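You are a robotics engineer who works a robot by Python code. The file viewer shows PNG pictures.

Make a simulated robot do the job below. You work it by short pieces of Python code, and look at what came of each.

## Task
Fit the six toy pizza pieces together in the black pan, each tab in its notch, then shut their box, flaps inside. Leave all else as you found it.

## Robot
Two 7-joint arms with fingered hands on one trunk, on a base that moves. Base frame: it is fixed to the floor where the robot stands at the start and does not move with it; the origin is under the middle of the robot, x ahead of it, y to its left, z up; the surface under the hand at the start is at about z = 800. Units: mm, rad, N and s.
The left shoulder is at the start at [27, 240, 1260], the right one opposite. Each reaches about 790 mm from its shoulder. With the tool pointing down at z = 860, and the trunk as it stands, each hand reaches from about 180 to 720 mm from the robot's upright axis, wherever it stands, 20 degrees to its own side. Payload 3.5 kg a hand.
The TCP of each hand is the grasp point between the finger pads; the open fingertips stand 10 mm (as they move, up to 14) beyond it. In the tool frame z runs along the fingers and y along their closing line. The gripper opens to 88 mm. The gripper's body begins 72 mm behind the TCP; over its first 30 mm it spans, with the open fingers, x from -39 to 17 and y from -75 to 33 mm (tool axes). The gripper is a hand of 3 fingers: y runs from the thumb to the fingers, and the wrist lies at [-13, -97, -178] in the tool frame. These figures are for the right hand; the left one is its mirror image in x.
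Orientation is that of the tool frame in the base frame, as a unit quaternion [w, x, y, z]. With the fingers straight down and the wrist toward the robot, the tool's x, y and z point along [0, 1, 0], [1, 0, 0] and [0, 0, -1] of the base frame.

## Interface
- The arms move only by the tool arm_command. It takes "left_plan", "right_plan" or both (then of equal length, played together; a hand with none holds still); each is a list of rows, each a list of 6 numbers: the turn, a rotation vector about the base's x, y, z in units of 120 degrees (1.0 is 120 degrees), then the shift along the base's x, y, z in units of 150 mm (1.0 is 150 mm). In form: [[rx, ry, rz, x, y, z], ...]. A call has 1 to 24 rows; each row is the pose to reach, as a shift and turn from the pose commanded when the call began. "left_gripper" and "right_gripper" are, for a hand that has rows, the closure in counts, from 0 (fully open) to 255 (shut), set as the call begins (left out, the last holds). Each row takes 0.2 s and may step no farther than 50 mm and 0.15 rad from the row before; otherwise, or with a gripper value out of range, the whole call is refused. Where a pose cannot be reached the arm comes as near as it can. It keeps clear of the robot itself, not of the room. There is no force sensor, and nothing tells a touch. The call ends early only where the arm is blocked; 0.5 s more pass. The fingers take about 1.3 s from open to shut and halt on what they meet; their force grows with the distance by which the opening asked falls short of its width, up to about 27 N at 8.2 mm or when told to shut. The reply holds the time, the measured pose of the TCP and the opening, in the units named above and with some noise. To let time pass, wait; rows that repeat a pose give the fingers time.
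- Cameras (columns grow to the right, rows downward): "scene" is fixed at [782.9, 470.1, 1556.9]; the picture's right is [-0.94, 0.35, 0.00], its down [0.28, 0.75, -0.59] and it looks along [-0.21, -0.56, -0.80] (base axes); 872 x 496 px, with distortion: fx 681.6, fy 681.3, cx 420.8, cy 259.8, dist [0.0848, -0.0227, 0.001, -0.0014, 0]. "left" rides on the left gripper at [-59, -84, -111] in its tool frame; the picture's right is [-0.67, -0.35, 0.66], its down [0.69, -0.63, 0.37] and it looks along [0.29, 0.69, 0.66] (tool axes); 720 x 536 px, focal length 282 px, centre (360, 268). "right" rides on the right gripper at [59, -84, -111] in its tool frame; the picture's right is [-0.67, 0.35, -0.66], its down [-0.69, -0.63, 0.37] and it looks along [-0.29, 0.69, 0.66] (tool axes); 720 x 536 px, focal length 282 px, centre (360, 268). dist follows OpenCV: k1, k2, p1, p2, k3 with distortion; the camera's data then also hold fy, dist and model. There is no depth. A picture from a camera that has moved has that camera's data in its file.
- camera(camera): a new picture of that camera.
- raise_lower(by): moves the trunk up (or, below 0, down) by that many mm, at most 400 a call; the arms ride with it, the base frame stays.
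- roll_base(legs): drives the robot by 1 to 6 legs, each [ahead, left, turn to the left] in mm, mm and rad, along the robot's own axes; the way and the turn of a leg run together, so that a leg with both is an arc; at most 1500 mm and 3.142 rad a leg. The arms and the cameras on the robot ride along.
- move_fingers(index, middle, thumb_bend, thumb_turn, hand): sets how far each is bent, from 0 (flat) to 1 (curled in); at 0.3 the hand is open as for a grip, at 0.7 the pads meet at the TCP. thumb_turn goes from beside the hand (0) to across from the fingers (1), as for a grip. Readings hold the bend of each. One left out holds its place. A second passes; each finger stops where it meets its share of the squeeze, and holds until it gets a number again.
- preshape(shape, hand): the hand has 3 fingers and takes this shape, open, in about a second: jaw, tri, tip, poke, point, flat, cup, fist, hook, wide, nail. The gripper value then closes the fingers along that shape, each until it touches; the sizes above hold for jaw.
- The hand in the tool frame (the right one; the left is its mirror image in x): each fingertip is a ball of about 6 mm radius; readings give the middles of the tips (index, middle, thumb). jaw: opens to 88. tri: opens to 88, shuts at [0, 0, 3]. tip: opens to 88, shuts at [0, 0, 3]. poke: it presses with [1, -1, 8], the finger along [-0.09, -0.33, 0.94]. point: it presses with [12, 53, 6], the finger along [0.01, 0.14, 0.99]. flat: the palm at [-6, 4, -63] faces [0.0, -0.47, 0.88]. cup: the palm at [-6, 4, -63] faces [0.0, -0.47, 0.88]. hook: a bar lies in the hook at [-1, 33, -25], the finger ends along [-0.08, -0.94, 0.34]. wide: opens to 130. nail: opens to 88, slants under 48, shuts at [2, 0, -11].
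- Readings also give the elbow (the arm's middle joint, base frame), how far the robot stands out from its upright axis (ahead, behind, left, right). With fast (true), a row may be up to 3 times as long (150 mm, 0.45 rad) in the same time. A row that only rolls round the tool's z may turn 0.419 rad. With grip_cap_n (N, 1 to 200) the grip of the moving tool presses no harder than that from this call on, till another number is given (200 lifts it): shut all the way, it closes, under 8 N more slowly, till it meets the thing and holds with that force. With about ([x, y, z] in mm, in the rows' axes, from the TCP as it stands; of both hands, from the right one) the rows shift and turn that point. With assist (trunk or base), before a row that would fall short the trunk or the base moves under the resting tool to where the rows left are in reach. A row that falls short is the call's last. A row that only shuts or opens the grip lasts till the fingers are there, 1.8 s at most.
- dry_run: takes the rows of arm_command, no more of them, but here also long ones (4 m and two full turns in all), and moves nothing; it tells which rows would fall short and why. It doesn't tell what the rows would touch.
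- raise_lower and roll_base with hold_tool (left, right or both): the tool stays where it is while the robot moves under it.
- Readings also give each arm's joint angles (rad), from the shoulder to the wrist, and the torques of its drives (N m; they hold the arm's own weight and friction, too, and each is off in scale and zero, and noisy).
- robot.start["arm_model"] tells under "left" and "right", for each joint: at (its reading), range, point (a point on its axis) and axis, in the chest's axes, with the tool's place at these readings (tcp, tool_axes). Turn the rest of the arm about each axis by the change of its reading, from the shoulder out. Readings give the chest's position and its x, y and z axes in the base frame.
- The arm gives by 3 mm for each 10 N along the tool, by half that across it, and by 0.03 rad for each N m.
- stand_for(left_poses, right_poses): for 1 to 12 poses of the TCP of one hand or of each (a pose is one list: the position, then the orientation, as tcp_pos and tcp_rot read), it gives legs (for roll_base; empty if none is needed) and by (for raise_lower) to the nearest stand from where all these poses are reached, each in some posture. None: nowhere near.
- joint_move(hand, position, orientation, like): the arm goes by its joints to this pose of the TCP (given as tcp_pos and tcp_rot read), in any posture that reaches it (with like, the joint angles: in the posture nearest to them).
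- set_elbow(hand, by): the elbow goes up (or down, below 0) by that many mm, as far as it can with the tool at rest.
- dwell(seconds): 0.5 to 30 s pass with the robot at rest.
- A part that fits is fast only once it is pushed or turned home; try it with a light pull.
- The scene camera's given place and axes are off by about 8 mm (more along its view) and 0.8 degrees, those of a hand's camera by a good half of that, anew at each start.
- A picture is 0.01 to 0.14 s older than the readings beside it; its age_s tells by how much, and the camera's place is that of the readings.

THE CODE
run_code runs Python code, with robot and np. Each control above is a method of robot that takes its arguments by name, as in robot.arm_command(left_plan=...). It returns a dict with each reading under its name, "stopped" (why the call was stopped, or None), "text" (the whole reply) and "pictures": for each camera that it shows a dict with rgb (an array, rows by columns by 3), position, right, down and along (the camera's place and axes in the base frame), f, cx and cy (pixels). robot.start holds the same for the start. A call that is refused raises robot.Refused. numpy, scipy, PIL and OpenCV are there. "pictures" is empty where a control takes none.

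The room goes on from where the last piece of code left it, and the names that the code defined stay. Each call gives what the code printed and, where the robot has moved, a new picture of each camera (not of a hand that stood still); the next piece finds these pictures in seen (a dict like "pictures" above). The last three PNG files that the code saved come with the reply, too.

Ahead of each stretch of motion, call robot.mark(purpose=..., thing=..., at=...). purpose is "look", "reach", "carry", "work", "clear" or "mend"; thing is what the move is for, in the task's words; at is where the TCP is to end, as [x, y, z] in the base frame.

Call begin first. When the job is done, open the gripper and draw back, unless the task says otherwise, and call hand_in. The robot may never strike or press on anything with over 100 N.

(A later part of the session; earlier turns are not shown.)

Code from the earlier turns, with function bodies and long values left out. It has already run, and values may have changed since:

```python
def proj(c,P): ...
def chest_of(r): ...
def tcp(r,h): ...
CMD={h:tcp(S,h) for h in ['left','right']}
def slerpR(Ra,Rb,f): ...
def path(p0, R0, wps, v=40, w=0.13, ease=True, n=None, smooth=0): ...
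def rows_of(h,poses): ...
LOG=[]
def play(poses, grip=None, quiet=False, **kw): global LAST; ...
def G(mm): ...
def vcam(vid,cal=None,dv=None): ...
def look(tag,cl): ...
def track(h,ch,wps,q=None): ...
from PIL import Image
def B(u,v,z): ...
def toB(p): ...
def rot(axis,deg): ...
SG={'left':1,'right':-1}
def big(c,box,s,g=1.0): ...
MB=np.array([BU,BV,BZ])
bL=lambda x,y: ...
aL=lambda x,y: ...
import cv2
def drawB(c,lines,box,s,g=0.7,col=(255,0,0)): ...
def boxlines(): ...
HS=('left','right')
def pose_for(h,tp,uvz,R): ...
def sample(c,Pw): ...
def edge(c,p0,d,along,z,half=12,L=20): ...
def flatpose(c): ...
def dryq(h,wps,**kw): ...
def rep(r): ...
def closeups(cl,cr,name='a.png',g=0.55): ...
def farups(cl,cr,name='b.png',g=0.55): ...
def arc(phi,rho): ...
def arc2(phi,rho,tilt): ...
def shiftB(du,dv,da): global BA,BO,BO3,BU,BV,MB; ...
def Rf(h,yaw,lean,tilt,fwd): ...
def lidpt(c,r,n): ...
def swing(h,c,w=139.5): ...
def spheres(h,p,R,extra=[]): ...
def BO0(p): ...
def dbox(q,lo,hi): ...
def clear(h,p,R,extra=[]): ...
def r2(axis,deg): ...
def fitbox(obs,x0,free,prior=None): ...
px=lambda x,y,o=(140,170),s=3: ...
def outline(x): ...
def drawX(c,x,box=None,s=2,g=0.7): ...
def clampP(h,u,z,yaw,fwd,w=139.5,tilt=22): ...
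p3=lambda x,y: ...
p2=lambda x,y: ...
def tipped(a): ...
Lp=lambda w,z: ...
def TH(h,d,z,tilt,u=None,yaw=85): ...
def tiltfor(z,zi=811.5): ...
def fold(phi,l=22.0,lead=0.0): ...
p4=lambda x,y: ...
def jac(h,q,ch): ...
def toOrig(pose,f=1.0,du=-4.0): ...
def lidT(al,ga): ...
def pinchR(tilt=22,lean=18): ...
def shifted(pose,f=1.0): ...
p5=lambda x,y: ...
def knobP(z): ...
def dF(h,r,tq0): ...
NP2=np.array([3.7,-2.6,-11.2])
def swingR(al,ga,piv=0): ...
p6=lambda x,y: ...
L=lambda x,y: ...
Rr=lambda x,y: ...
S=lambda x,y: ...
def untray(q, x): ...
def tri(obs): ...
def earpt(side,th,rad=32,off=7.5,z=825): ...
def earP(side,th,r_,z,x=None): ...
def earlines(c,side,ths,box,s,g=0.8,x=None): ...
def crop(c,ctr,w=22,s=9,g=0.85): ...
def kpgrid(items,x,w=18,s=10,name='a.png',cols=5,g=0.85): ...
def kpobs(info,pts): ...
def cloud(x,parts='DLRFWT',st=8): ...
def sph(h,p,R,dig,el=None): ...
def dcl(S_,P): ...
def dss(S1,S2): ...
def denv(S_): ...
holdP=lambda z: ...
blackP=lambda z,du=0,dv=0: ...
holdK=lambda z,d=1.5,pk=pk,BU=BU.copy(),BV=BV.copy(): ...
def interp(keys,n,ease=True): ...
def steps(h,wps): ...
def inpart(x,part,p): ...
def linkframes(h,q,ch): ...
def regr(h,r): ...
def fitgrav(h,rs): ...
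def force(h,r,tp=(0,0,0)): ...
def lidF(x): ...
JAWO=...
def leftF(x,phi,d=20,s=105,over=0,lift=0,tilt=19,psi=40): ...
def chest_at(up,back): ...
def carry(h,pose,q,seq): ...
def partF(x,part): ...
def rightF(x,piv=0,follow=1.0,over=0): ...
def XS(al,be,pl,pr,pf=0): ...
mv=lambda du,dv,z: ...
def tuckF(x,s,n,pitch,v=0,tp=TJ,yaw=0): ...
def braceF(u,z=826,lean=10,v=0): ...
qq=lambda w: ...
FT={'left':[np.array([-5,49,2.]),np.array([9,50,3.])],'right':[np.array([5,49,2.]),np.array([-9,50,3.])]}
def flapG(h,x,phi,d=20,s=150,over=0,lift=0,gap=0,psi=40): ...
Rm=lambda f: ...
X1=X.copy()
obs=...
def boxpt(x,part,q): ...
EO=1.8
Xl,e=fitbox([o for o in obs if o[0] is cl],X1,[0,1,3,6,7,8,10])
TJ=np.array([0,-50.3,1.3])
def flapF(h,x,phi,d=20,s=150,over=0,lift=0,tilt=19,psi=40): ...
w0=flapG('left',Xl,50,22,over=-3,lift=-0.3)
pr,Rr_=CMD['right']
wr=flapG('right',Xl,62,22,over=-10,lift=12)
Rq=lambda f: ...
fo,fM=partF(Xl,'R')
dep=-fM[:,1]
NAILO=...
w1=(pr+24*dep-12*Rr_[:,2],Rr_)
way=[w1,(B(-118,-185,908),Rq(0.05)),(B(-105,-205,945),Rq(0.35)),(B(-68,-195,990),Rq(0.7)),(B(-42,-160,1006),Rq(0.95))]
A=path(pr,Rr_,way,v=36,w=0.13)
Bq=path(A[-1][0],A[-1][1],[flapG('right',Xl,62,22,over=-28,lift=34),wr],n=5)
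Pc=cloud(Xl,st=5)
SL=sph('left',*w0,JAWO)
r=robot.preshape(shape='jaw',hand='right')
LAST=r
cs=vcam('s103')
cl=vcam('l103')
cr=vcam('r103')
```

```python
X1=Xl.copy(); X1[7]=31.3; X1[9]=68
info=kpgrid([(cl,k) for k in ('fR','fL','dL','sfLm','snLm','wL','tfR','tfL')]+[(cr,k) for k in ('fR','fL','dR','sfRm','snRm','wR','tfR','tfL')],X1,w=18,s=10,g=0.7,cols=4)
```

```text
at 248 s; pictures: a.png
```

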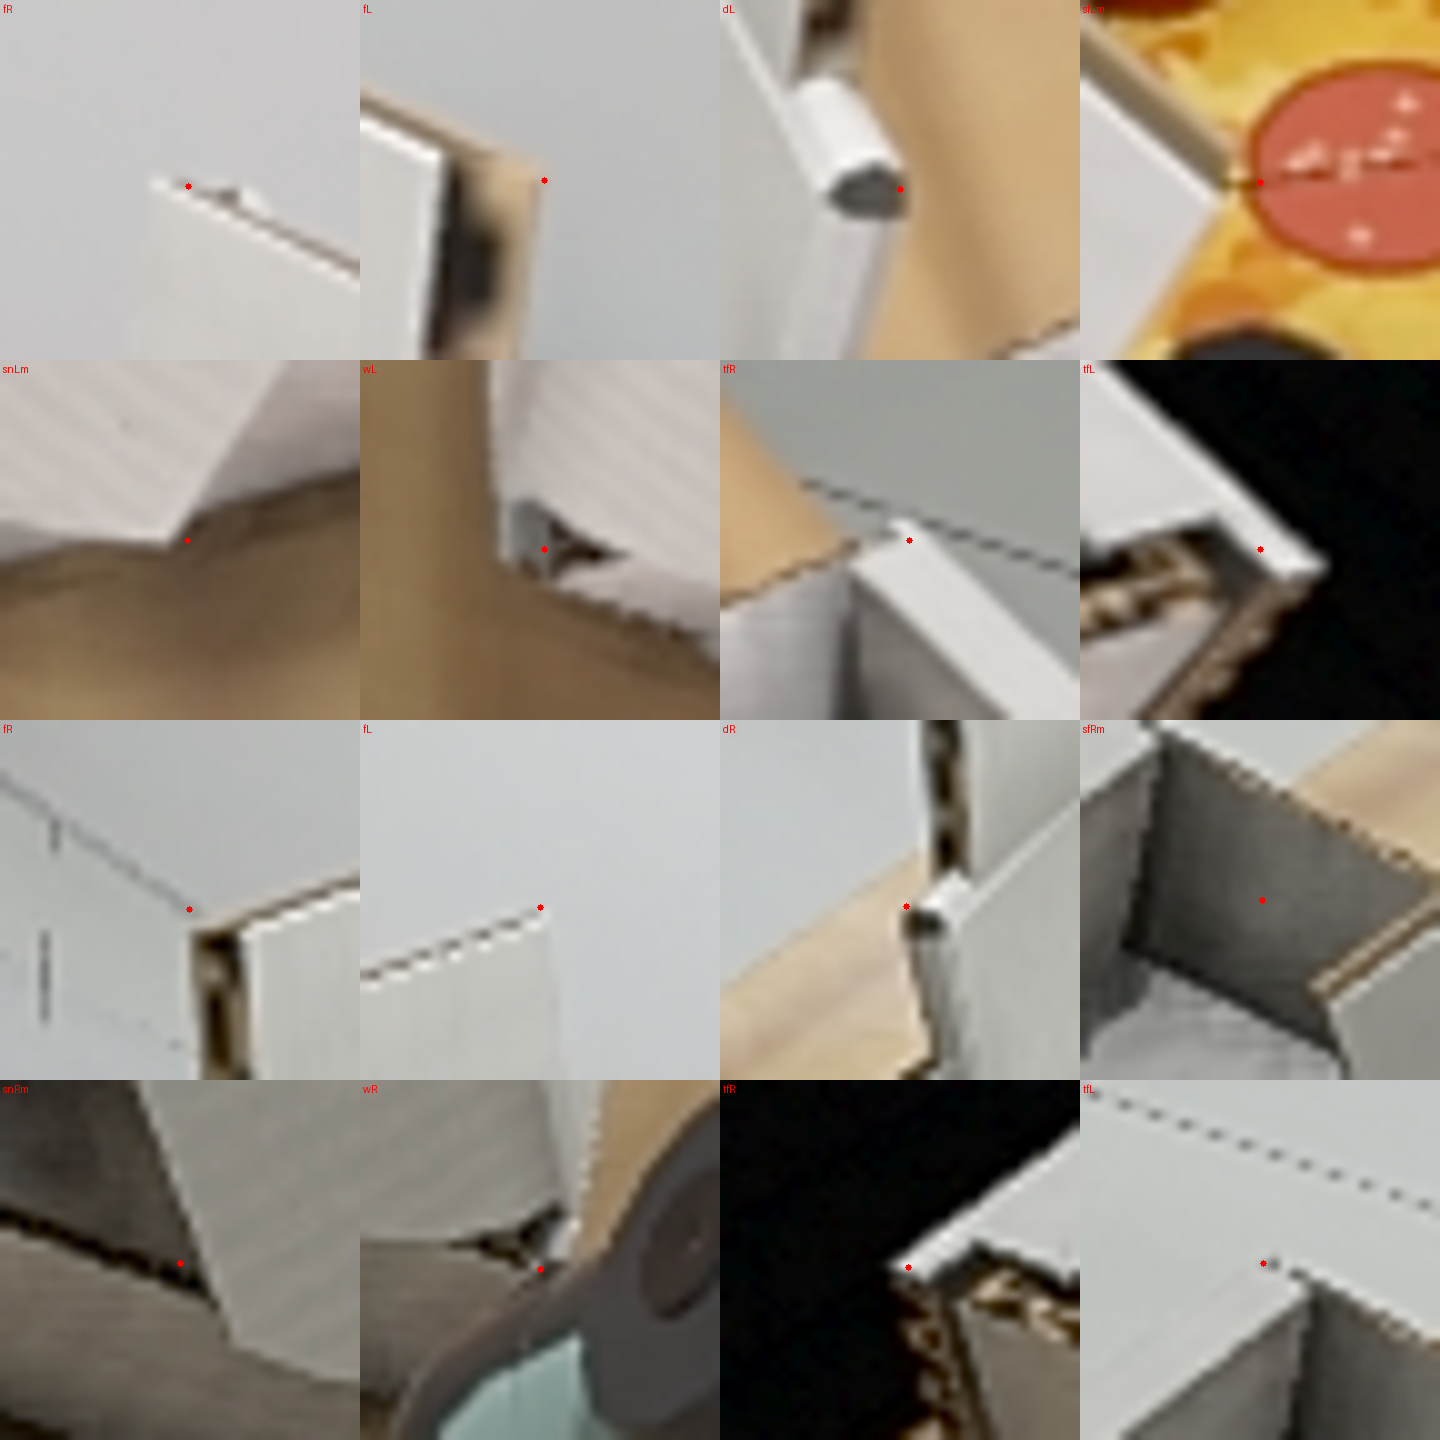

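```python
obs=kpobs(info,[(172,178),(542,168),(902,183),(1230,185),(172,538),(535,575),(898,537),(1275,567),(193,925),(535,910),(905,912),(1320,995),(228,1332),(538,1265),(925,1275),(1275,1268)])
oL=[o for o in obs if o[0] is cl]; oR=[o for o in obs if o[0] is cr]
Xl,e=fitbox(oL,X1,[0,1,3,6,7,8,10]); print(e.round(1))
Xr,e=fitbox(oR,X1,[0,1,3,6,7,9,10]); print(e.round(1))
Xa,e=fitbox(obs,X1,[0,1,3,6,7,8,9,10]); print(e.round(1))
for h,xx in (('left',Xl),('right',Xr)):
    p,R=tcp(LAST,h); o,M=lidF(xx); print(h,[(M.T@(p+R@np.array(t_)-o)).round(1) for t_ in LAST[h+'_fingertips']],LAST[h+'_fingertips'],inpart(xx,'L',p+R@TJ), toB(boxpt(xx,'D',(193,0,0))).round(1))
```

```text
{'du': -2.8, 'dv': -3.2, 'dz': 0.0, 'yaw': -1.0, 'tilt': 0.0, 'roll': 0.0, 'alpha': 90.0, 'gamma': 31.4, 'phiL': 49.7, 'phiR': 68.0, 'phiF': 2.1} rms 1.26
[ 1.4  0.5 -0.4  0.6 -1.2  0.2  1.9  0.3  1.3  0.7  1.2 -2.7  1.5  0.1 -0.8 -1.9]
{'du': -1.4, 'dv': -2.3, 'dz': 0.0, 'yaw': -0.8, 'tilt': 0.0, 'roll': 0.0, 'alpha': 90.7, 'gamma': 31.0, 'phiL': 50.5, 'phiR': 47.8, 'phiF': 1.8} rms 0.82
[-0.  -0.5  0.  -0.1  0.9  0.2 -1.2 -0.5  0.2  2.4  1.3 -0.1  0.5 -0.2 -0.6 -0.3]
{'du': -1.6, 'dv': -3.0, 'dz': 0.0, 'yaw': -0.9, 'tilt': 0.0, 'roll': 0.0, 'alpha': 91.1, 'gamma': 30.4, 'phiL': 50.1, 'phiR': 46.3, 'phiF': 2.1} rms 1.2
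[ 1.2  1.  -0.1  1.2 -1.   0.6  2.3  0.2  1.3  0.8  1.  -2.3  0.3  0.6 -2.7 -1.6  0.3 -1.2  0.6 -0.3  1.2 -0.2 -0.7 -0.4 -0.1  3.3  0.5  0.3 -0.4 -0.2 -0.8
 -0.2]
left [array([150.5,  47.1,   4.4]), array([140.5,  39.2,  16.8]), array([149. , 135.6, -11.6])] [[-4.9, 39.5, 4.2], [9.2, 50.1, 2.7], [0.1, -50.3, 1.3]] [192.1 134.2 -11. ] [-76.4  -2.  973.3]
right [array([ 159.2, -109.7,   55.9]), array([ 149.8, -116.7,   63. ]), array([ 155.1, -202.6,   34. ])] [[4.0, 47.8, 3.6], [-8.7, 42.7, 4.0], [0.7, -47.7, 3.1]] [ 198.8 -118.8  222.4] [-76.2  -1.3 972.9]
at 248 s; pictures: none, as the robot has not moved
```

```python
XH={'left':Xl.copy(),'right':Xr.copy()}
PH0={'left':49.7,'right':48.0}
A=path(*CMD['right'],[flapG('right',Xr,48,23,over=-26,lift=32),flapG('right',Xr,48,23,over=-8,lift=8),flapG('right',Xr,48,23,over=-3,lift=0)],n=6)
def sq(h,f,phi1=98,x=None,over=4.5):
    phi=PH0[h]+(phi1-PH0[h])*f
    return flapG(h,XH[h] if x is None else x,phi,23-3.5*f,over=over*f,gap=3*f)
fs=[0,0.14,0.32,0.52,0.72,0.9,1.0]
W={'right':A+[sq('right',f) for f in fs],'left':[CMD['left']]*len(A)+[sq('left',f) for f in fs]}
for h in HS: print(h,steps(h,W[h]),[toB(w[0]).round(1).tolist() for w in W[h][5:]])
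print(robot.dry_run(left_plan=rows_of('left',W['left']),right_plan=rows_of('right',W['right']))['text'])
xs=Xa.copy(); xs[8]=xs[9]=98; Pc=cloud(xs,st=5)
for h in HS: print(dcl(sph(h,*W[h][-1],JAWO)[3:],{k:Pc[k] for k in 'DFLR'}))
print(dss(sph('left',*W['left'][-1],JAWO),sph('right',*W['right'][-1],JAWO)))
```

```text
left (np.float64(3.8), np.float64(0.03)) [[-74.2, 84.2, 974.5], [-75.4, 82.0, 974.0], [-76.1, 80.0, 973.6], [-76.9, 77.1, 973.1], [-77.6, 73.5, 972.7], [-78.1, 69.7, 972.5], [-78.3, 66.2, 972.4], [-78.3, 64.2, 972.4]]
right (np.float64(18.1), np.float64(0.032)) [[-77.5, -88.5, 973.8], [-77.4, -85.5, 973.8], [-78.2, -83.5, 973.3], [-79.0, -80.6, 972.8], [-79.6, -77.0, 972.3], [-80.0, -73.1, 972.1], [-80.1, -69.4, 972.0], [-80.1, -67.3, 972.0]]
every row is in reach
left fingertips at the last pose, as now bent (base frame): [[561.0, 61.0, 977.0], [576.0, 54.0, 976.0], [550.0, 150.0, 962.0]]
right fingertips at the last pose, as now bent (base frame): [[559.0, 17.0, 981.0], [571.0, 14.0, 976.0], [520.0, -72.0, 961.0]]
{'D': 2, 'F': 36, 'L': -2, 'R': 126}
{'D': 1, 'F': 36, 'L': 126, 'R': -2}
24
at 250 s; pictures: scene
```

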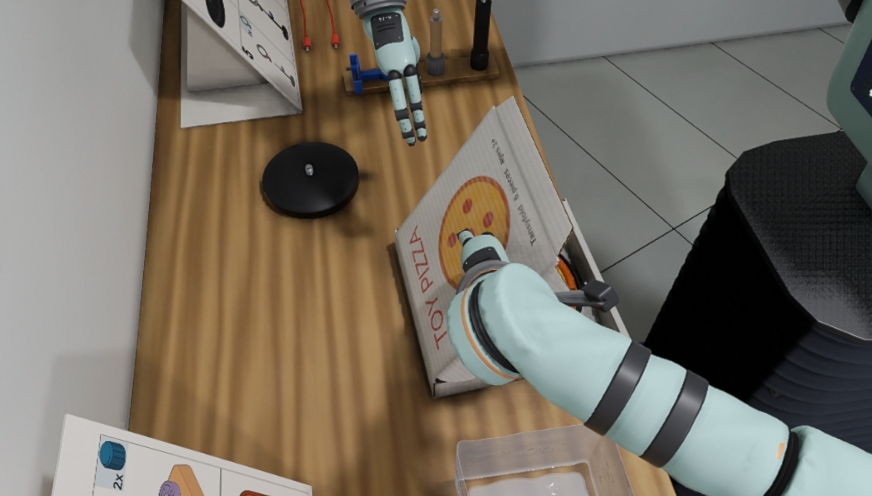

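```python
robot.mark(purpose='work',thing='both side flaps of the lid',at=[float(x) for x in W['right'][-1][0]])
r=play(W)
for h in HS: print(h,force(h,r,TJ)[0])
look('104',['scene','left','right'])
cs=vcam('s104'); cl=vcam('l104'); cr=vcam('r104')
for h in HS: XH[h][8]=XH[h][9]=98
drawX(cl,XH['left'],(240,20,600,520),2.6).save('a.png'); drawX(cr,XH['right'],(120,20,480,520),2.6).save('b.png')
```

```text
t 252.8 stopped None
right [541.5 -30.2 970.9] err [-0.43 -1.46 -1.06] [-0.33 -0.07 -0.18] open 87.6 tips [[5.9, 49.0, 2.0], [-8.6, 49.9, 3.2], [-1.5, -57.1, -1.7]] q [1.26, 0.794, -0.806, 1.302, 2.449, -1.496, -0.176] tq [14.96, 1.17, 3.39, 3.5, 1.33, 1.72, 0.35] elbow [276.2, -276.4, 1075.8]
left [560.2 103.8 972.3] err [ 0.27  2.28 -0.11] [ 0.12  0.12 -0.04] open 87.7 tips [[-5.2, 49.7, 1.8], [9.2, 50.1, 2.7], [2.0, -56.0, -0.6]] q [1.335, 0.857, -0.993, 1.424, 2.407, -1.213, -0.141] tq [10.74, 1.75, 9.43, 2.92, 1.71, 1.61, 0.21] elbow [425.9, 465.9, 1094.8]
left [ -1.2 -11.    0.2]
right [ 0.3 10.5 -0.9]
at 253 s; pictures: scene, right, left, a.png, b.png
```

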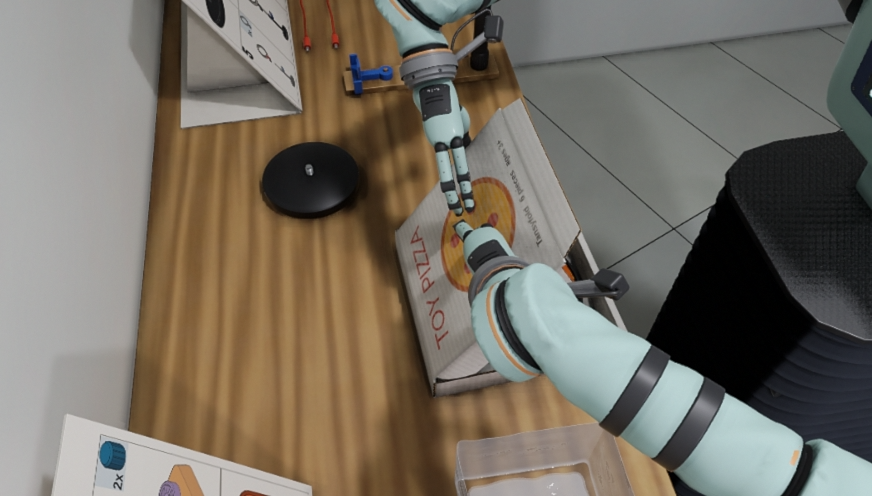

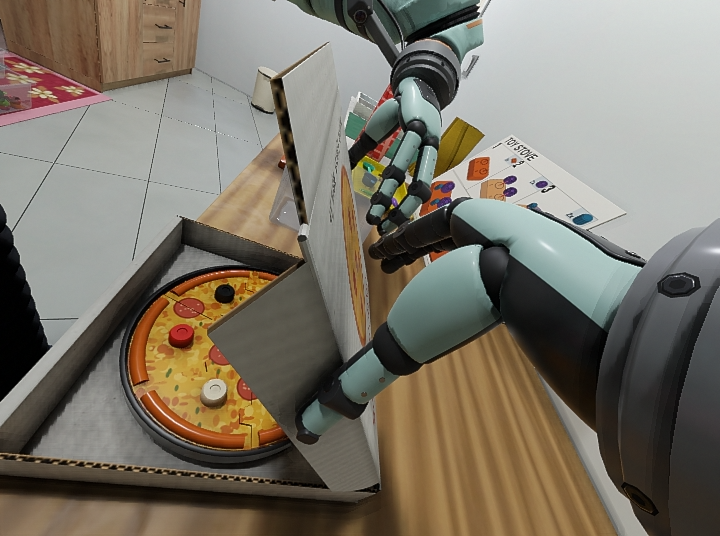

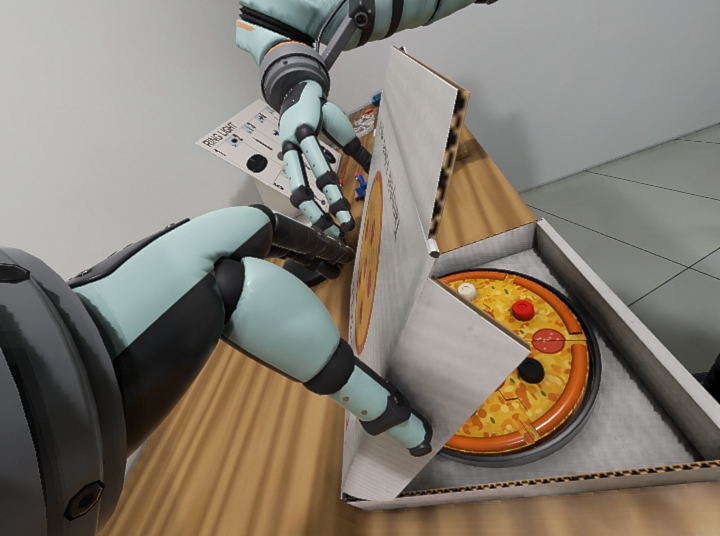

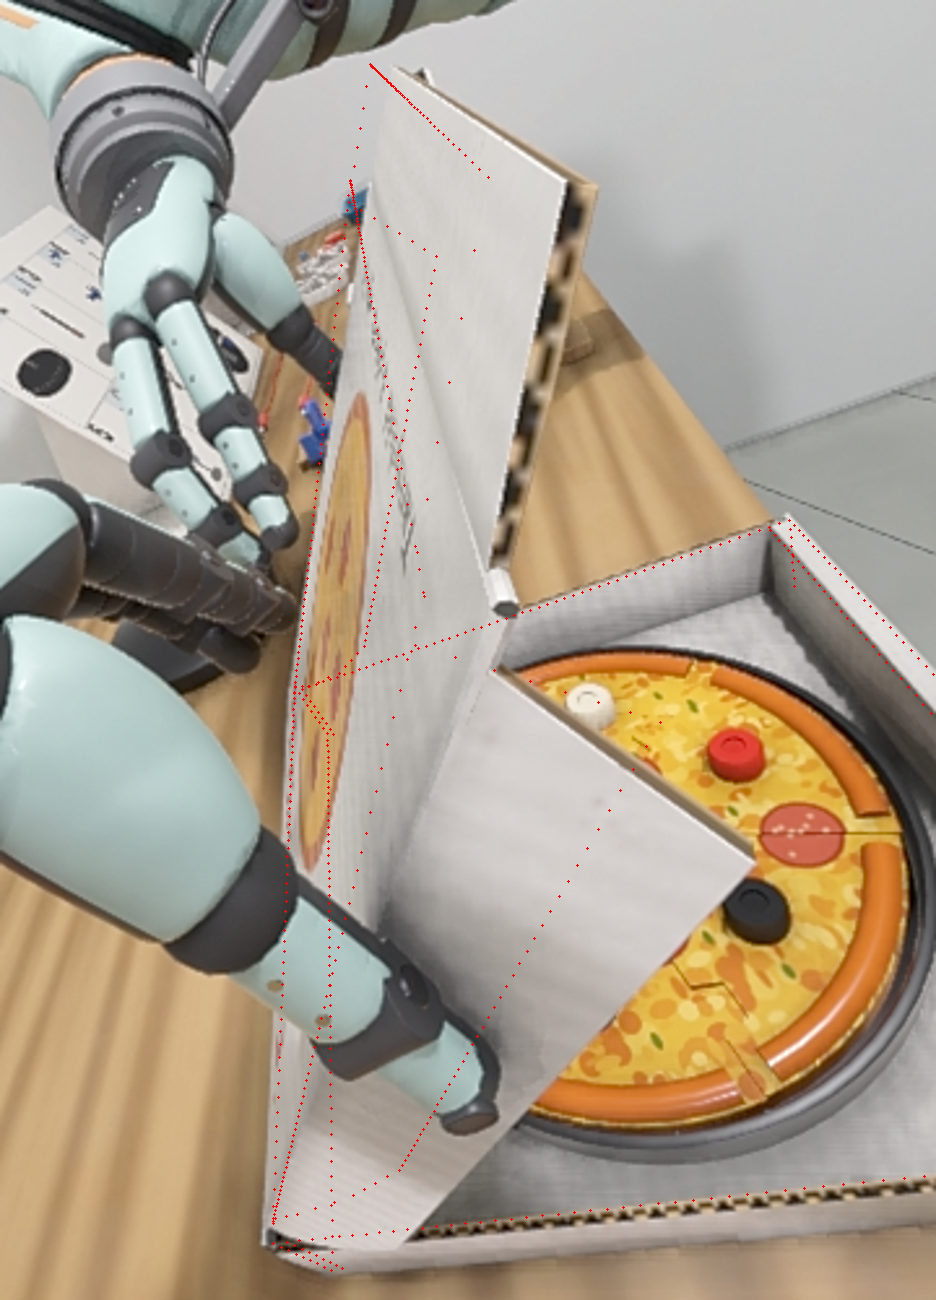

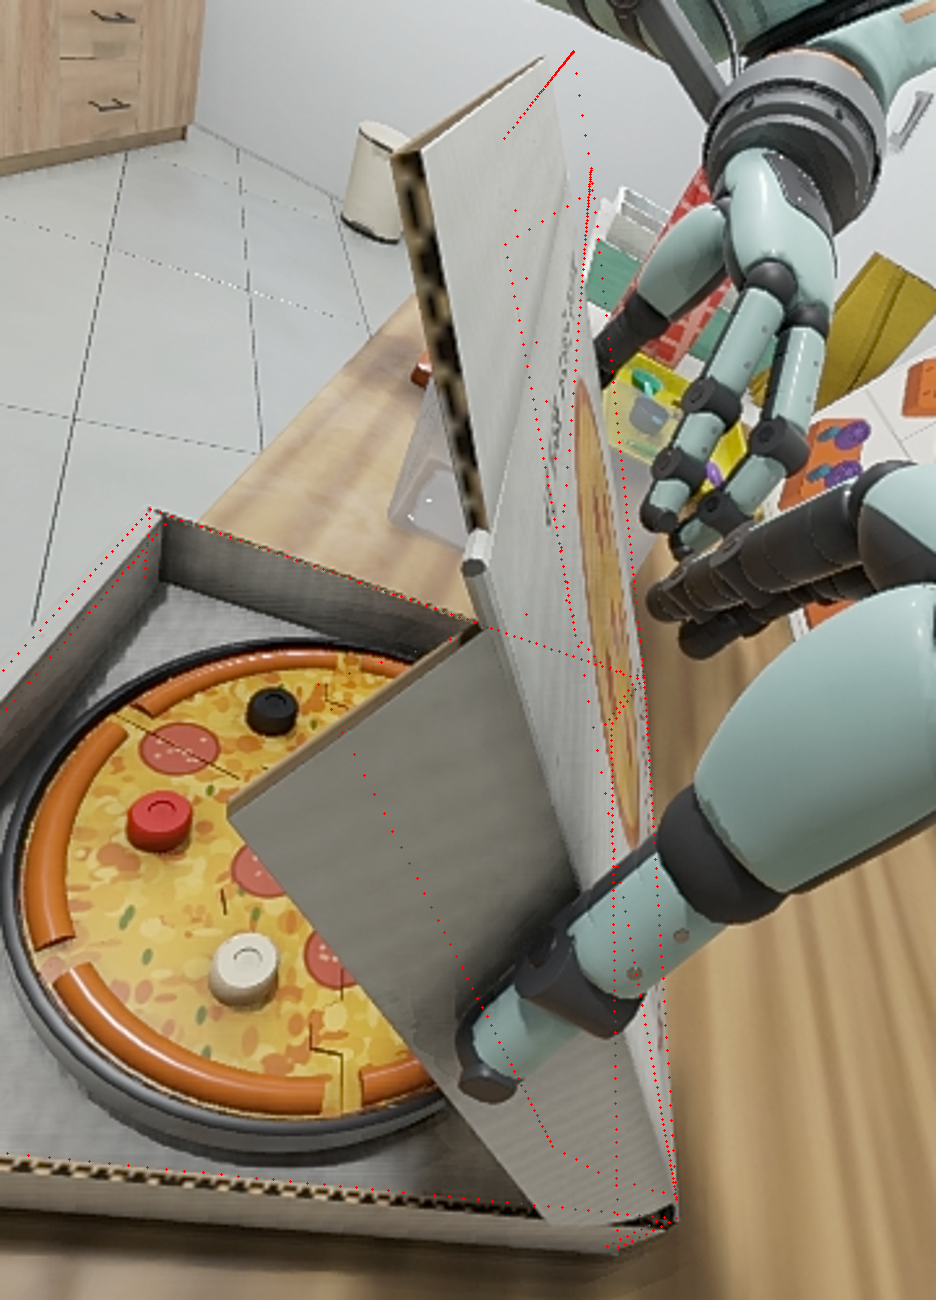

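```python
X1=Xa.copy(); X1[7]+=2.2; X1[8]=X1[9]=80
info=kpgrid([(cl,k) for k in ('fR','fL','dL','sfLm','snLm','wL','tfR','trL')]+[(cr,k) for k in ('fR','fL','dR','sfRm','snRm','wR','trR','tfL')],X1,w=18,s=10,g=0.7,cols=4)
```

```text
at 253 s; pictures: a.png
```

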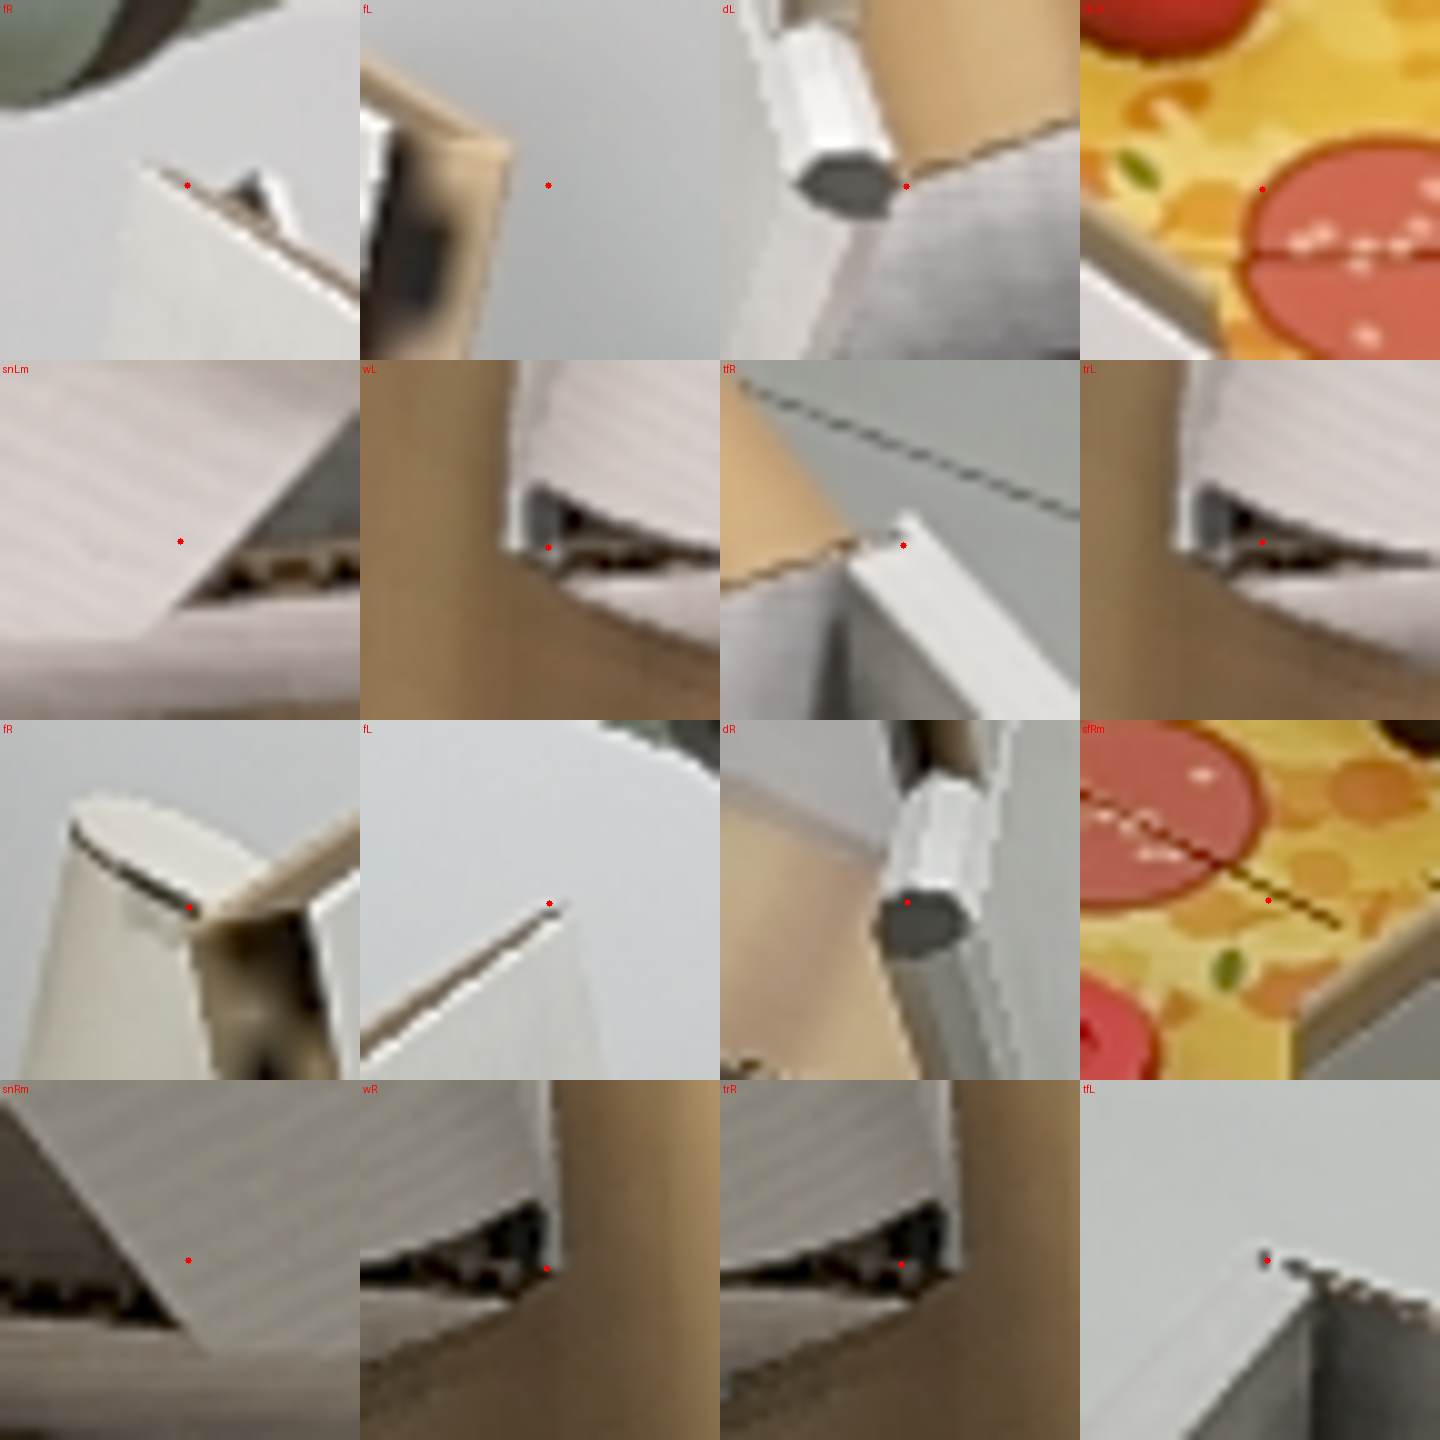

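```python
obs=kpobs(info,[(170,162),(514,150),(895,178),(1222,330),(143,630),(545,562),(903,532),(1232,562),(190,922),(545,905),(882,912),(1293,1048),(212,1348),(535,1285),(908,1285),(1275,1262)])
oL=[o for o in obs if o[0] is cl]; oR=[o for o in obs if o[0] is cr]
Xl,e=fitbox(oL,X1,[0,1,3,6,7,8,10]); print(e.round(1))
Xr,e=fitbox(oR,X1,[0,1,3,6,7,9,10]); print(e.round(1))
Xa,e=fitbox(obs,X1,[0,1,3,6,7,8,9,10]); print(e.round(1))
def status():
  for h,xx in (('left',Xl),('right',Xr)):
    p,R=tcp(LAST,h); o,M=lidF(xx); print(h,[(M.T@(p+R@np.array(t_)-o)).round(1) for t_ in LAST[h+'_fingertips']],'thumb on flap',inpart(xx,h[0].upper(),p+R@np.array(LAST[h+'_fingertips'][2])), 'beta',round(180-xx[6]-xx[7],1))
status()
```

```text
{'du': -0.7, 'dv': -2.6, 'dz': 0.0, 'yaw': -0.9, 'tilt': 0.0, 'roll': 0.0, 'alpha': 93.6, 'gamma': 29.7, 'phiL': 71.3, 'phiR': 80.0, 'phiF': 1.8} rms 2.01
[ 0.4  1.3 -0.3  1.  -1.3  0.3  6.3 -0.1  3.   0.2  1.1 -0.9 -0.6  1.8  1.9 -1.2]
{'du': -0.9, 'dv': -3.5, 'dz': 0.0, 'yaw': -1.0, 'tilt': 0.0, 'roll': 0.0, 'alpha': 91.4, 'gamma': 32.4, 'phiL': 80.0, 'phiR': 71.3, 'phiF': 1.5} rms 1.41
[-0.2 -0.1  0.7  0.4  1.4  0.5 -4.9 -0.2 -0.4  0.4  1.5 -0.9  0.  -1.3  0.   0.1]
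{'du': -0.8, 'dv': -3.7, 'dz': 0.0, 'yaw': -0.9, 'tilt': 0.0, 'roll': 0.0, 'alpha': 91.9, 'gamma': 31.8, 'phiL': 70.2, 'phiR': 71.5, 'phiF': 1.8} rms 1.76
[ 1.3  2.3  0.3  3.8 -0.9 -0.   4.4  0.3  1.2 -0.5 -0.1 -2.6 -0.8  1.3  2.  -3.   0.5 -0.9  1.   0.1  2.5  0.5 -4.5 -0.2 -0.7  0.6  1.3 -0.5  0.2 -0.9 -0.
  0.3]
left [array([152.8,  19.9,  16.1]), array([140.9,  22.6,  23.8]), array([150.1, 120.7, -16.5])] thumb on flap [193.1 127.6  -3.1] beta 56.7
right [array([152.5, -19.1,  14.8]), array([140.3, -21.4,  22.6]), array([ 150.8, -120.7,  -16.8])] thumb on flap [ 193.8 -128.    -3.1] beta 56.2
at 253 s; pictures: none, as the robot has not moved
```

```python
def drawpts(c,pts,box,s,g=0.7):
    im=np.array(big(c,box,s,g))
    for P_,rad,col in pts:
        uv=np.asarray(proj(c,P_)).ravel(); q=((uv-np.array(box[:2])+0.5)*s-0.5); dist=(P_-c['position'])@np.asarray(c['along'])
        cv2.circle(im,(int(q[0]),int(q[1])),max(2,int(rad*c['f']/dist*s)),col,1 if rad else -1)
    return Image.fromarray(im)
W_=Image.new('RGB',(1800,1400))
for i,(h,c,box) in enumerate((('left',cl,(330,370,480,520)),('right',cr,(240,370,390,520)))):
    p,R=tcp(LAST,h); pts=[(p+R@np.array(LAST[h+'_fingertips'][2]),6,(255,0,0))]
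    xx=(Xl if h=='left' else Xr).copy()
    for ph,col in ((70,(0,200,0)),(80,(0,0,255)),(90,(255,0,255))):
        xx[8]=xx[9]=ph
        pts+=[(boxpt(xx,h[0].upper(),(u,SG[h]*141.5,-1.5)),0,col) for u in np.arange(82,255,6)]
    W_.paste(drawpts(c,pts,box,6),(900*i,0))
pts=[]
for ph,col in ((70,(0,200,0)),(80,(0,0,255)),(90,(255,0,255))):
    xx=Xa.copy(); xx[8]=ph; pts+=[(boxpt(xx,'L',(u,141.5,-1.5)),0,col) for u in np.arange(82,255,6)]
W_.paste(drawpts(cs,pts,(420,340,500,402),8,0.9),(0,900))
W_.save('a.png')
```

```text
at 253 s; pictures: a.png
```

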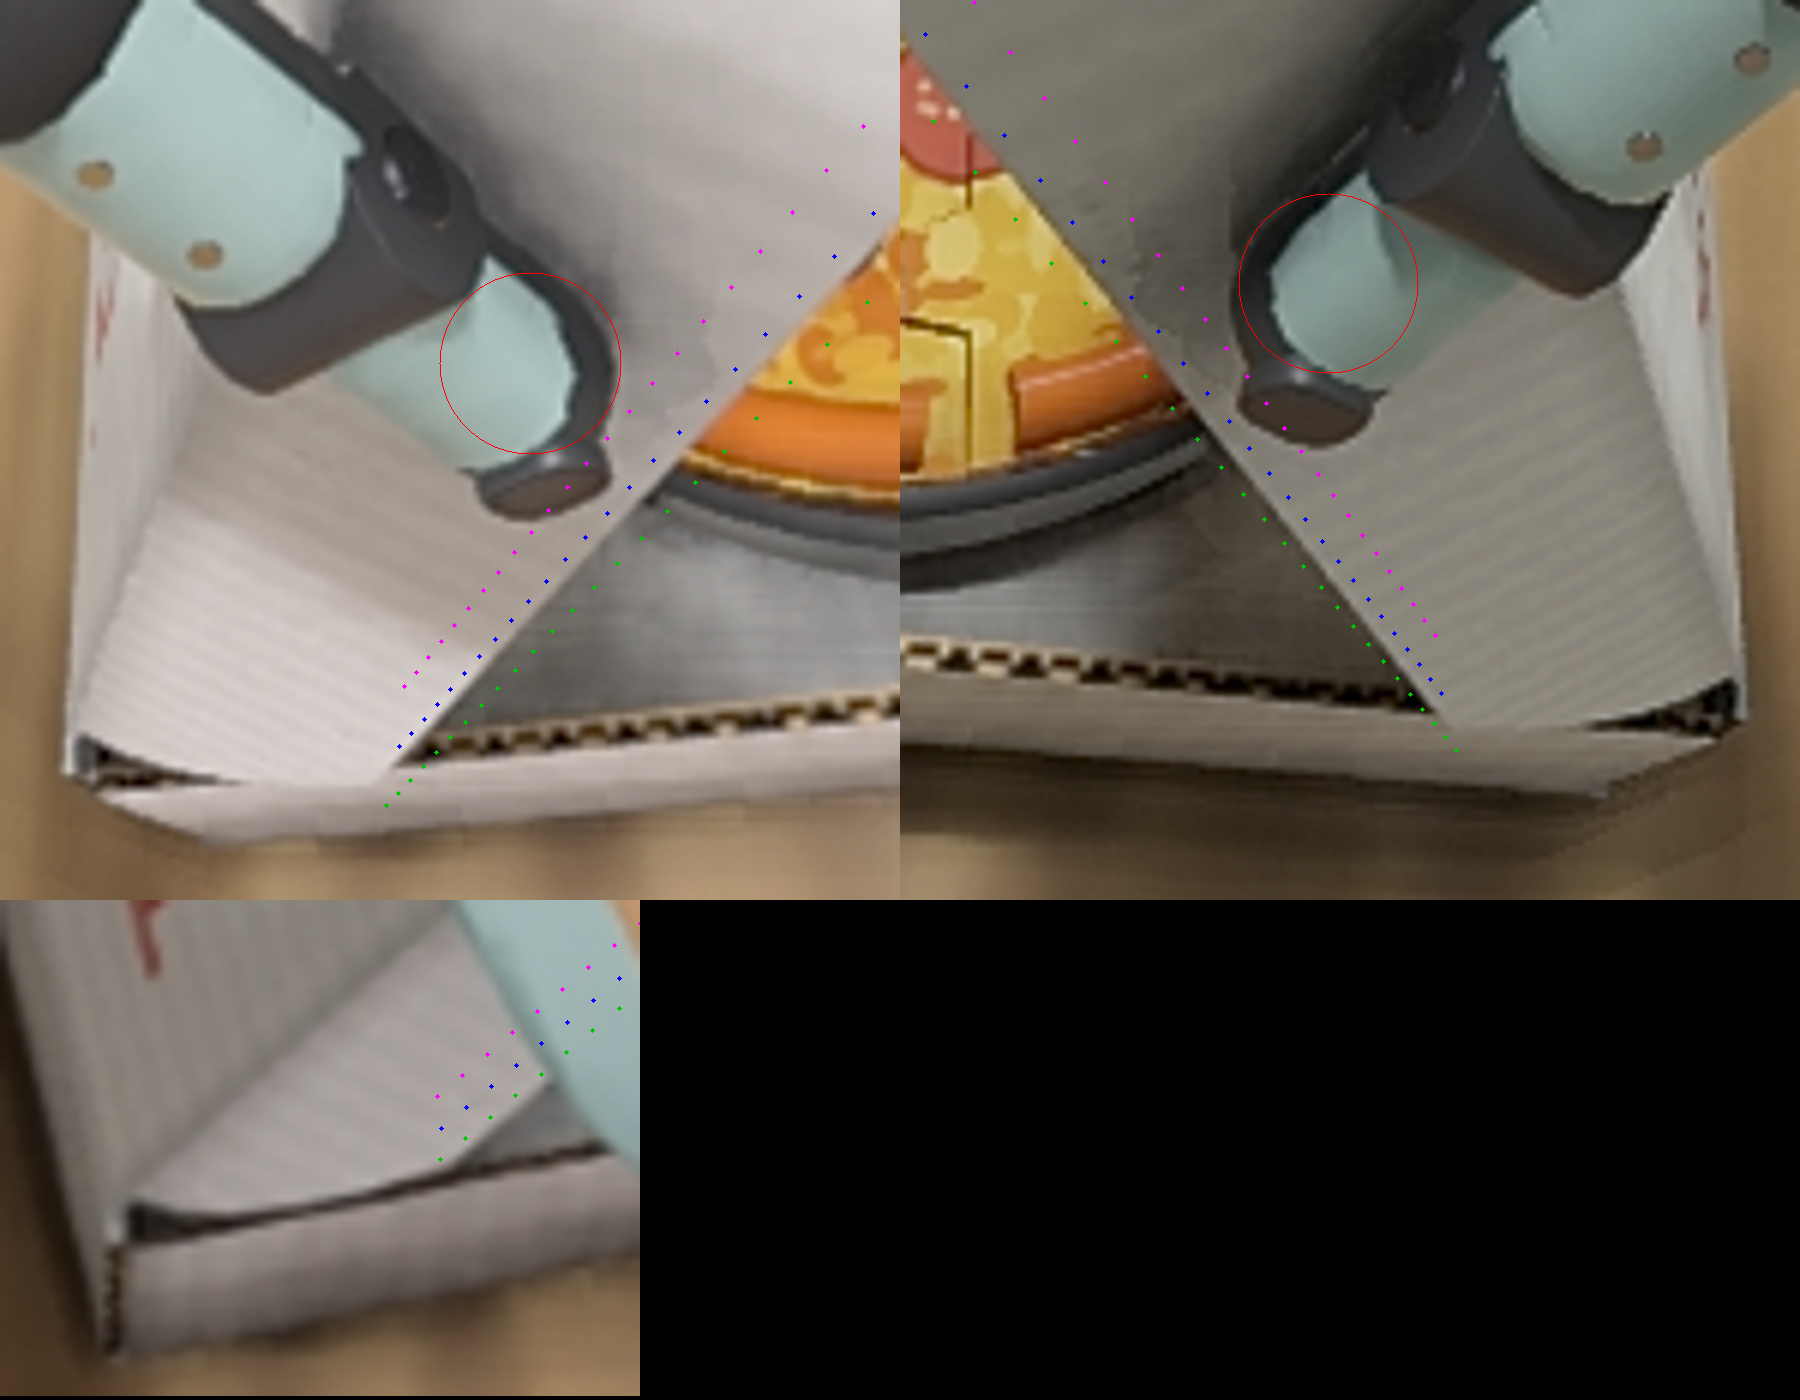

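```python
Xl[8]=75; Xr[9]=75
XH={'left':Xl.copy(),'right':Xr.copy()}
for h in HS: XH[h][6]=90; XH[h][7]=90-56.4; XH[h][[0,1,3]]=(-1.8,-3.1,-0.9)
def thumbP(h,x,s,v,n,tilt,psi,tp):
    o,M=lidF(x); t=np.radians(tilt); g=SG[h]
    y=M@np.array([0,-g*np.cos(t),np.sin(t)]); z=M@np.array([0,-g*np.sin(t),-np.cos(t)]); R=np.array([np.cross(y,z),y,z]).T
    R2=rot(y,psi)@R
    if ((-R2[:,2])@M[:,0])*psi<0: R2=rot(y,-psi)@R
    return (o+M@np.array([s,g*v,n])-R2@np.asarray(tp,float),R2)
def XB(be,h='left',al=90):
    x=XH[h].copy(); x[6]=al; x[7]=180-be-al; x[8]=x[9]=93; return x
for h in HS:
    o,M=lidF(XH[h]); p,R=CMD[h]; tp=np.array(LAST[h+'_fingertips'][2])
    print(h,'cmd tip',(M.T@(p+R@tp-o)).round(1),'tilt',np.degrees(np.arcsin(R[:,1]@M[:,2])).round(1),'psi',np.degrees(np.arcsin(R[:,0]@M[:,2]/np.cos(np.arcsin(R[:,1]@M[:,2])))).round(1))
TP2={'left':(2,-59,-2),'right':(-2,-59.5,-2.5)}
for tilt,psi in [(38,40),(38,25),(38,10),(34,25),(42,25)]:
  for h in HS:
    wps=[thumbP(h,XB(be,h),151,111.5,-17,tilt,40+(psi-40)*(56-be)/41,TP2[h]) for be in (56,40,25,15)]
    e,q,el=track(h,chest_of(LAST),wps,LAST[h+'_joint angles'])[-1]; S_=sph(h,*wps[-1],JAWO[3:],el)
    print(tilt,psi,h,e,q,toB(el).round(),denv(S_),dcl(S_,cloud(XB(15,h),'DFT')))
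```

```text
left cmd tip [150.8 118.8 -16.9] tilt 21.4 psi 37.6
right cmd tip [ 151.3 -119.4  -16.7] tilt 21.4 psi -38.0
38 40 left 0.0 [ 0.71  0.94 -0.84  2.08  0.84 -0.35  0.06] [-359.  482.  982.] {'tub': 37, 'table': 76} {'D': -4, 'F': 35, 'T': 36}
38 40 right 0.0 [ 0.52  0.85 -0.52  1.99  1.71 -0.61 -0.78] [-454. -404.  946.] {'table': 76} {'D': -4, 'F': 35, 'T': 36}
38 25 left 0.001 [ 0.77  0.94 -0.82  1.93  1.84 -0.46 -0.66] [-344.  477.  993.] {'tub': 20, 'table': 77} {'D': -3, 'F': 53, 'T': 37}
38 25 right 0.001 [ 0.61  0.81 -0.49  1.82  2.1  -0.92 -0.8 ] [-429. -392.  948.] {'table': 77} {'D': -4, 'F': 53, 'T': 37}
38 10 left 0.001 [ 0.78  0.83 -0.71  1.74  2.28 -0.84 -0.75] [-335.  454.  976.] {'tub': 11, 'table': 77} {'D': -5, 'F': 65, 'T': 37}
38 10 right 0.0 [ 0.72  0.76 -0.52  1.61  2.4  -1.21 -0.74] [-398. -377.  958.] {'table': 77} {'D': -5, 'F': 65, 'T': 37}
34 25 left 0.001 [ 0.84  0.96 -0.88  1.94  1.77 -0.48 -0.55] [-333.  475. 1006.] {'tub': 27, 'table': 77} {'D': -4, 'F': 53, 'T': 37}
34 25 right 0.001 [ 0.65  0.83 -0.53  1.83  2.05 -0.93 -0.74] [-420. -394.  958.] {'table': 77} {'D': -4, 'F': 53, 'T': 37}
42 25 left 0.0 [ 0.7   0.91 -0.74  1.93  1.92 -0.46 -0.76] [-357.  476.  976.] {'tub': 13, 'table': 77} {'D': -3, 'F': 54, 'T': 36}
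42 25 right 0.001 [ 0.57  0.78 -0.44  1.81  2.15 -0.91 -0.85] [-438. -388.  938.] {'table': 77} {'D': -3, 'F': 54, 'T': 36}
at 253 s; pictures: none, as the robot has not moved
```

```python
tgt={h:thumbP(h,XB(56.4,h),151,111.5,-17.5,39,38,TP2[h]) for h in HS}
W={}
for h in HS:
    tp0=np.array(LAST[h+'_fingertips'][2]); p0,R0=CMD[h]; c0=p0+R0@tp0; c1=tgt[h][0]+tgt[h][1]@np.array(TP2[h]); W[h]=[]
    for f,g in ((0.15,0.08),(0.42,0.3),(0.7,0.58),(0.92,0.85),(1,1)):
        R=slerpR(R0,tgt[h][1],f); W[h].append((c0+(c1-c0)*g-R@(tp0+(np.array(TP2[h])-tp0)*g),R))
    print(steps(h,W[h]))
robot.mark(purpose='work',thing='both side flaps of the lid',at=[float(x) for x in W['right'][-1][0]])
r=play(W)
for h in HS: print(h,force(h,r,TJ)[0])
look('105',['scene','left','right'])
cs=vcam('s105'); cl=vcam('l105'); cr=vcam('r105')
X1=XB(56.4); 
info=kpgrid([(cl,k) for k in ('fR','fL','dL','sfLm','snLm','wL','tfR','trL')]+[(cr,k) for k in ('fR','fL','dR','sfRm','snRm','wR','trR','tfL')],X1,w=22,s=8,g=0.7,cols=4)
```

```text
(np.float64(4.3), np.float64(0.086))
(np.float64(4.3), np.float64(0.086))
t 254.3 stopped None
left [573.4 105.  981.1] err [1.09 7.4  0.09] [ 0.58 -0.04 -0.64] open 87.7 tips [[-5.2, 49.7, 1.8], [9.2, 50.1, 2.7], [3.2, -53.9, -0.5]] q [1.211, 0.937, -0.922, 1.567, 2.255, -0.887, -0.084] tq [10.32, -5.76, 8.37, 4.41, 2.5, 2.2, 0.39] elbow [410.8, 500.4, 1080.8]
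right [553.3 -33.2 980.2] err [-1.54 -4.88 -0.56] [-0.63 -0.01  0.6 ] open 87.6 tips [[5.9, 49.0, 2.0], [-8.6, 49.9, 3.2], [-2.7, -56.4, -1.2]] q [1.122, 0.85, -0.705, 1.429, 2.337, -1.204, -0.143] tq [16.02, -3.86, 3.74, 5.83, 2.03, 2.72, 0.68] elbow [253.6, -300.4, 1051.2]
left [ -2.1 -23.8  -4.4]
right [ 2.3 19.8  0.2]
at 254 s; pictures: scene, right, left, a.png
```

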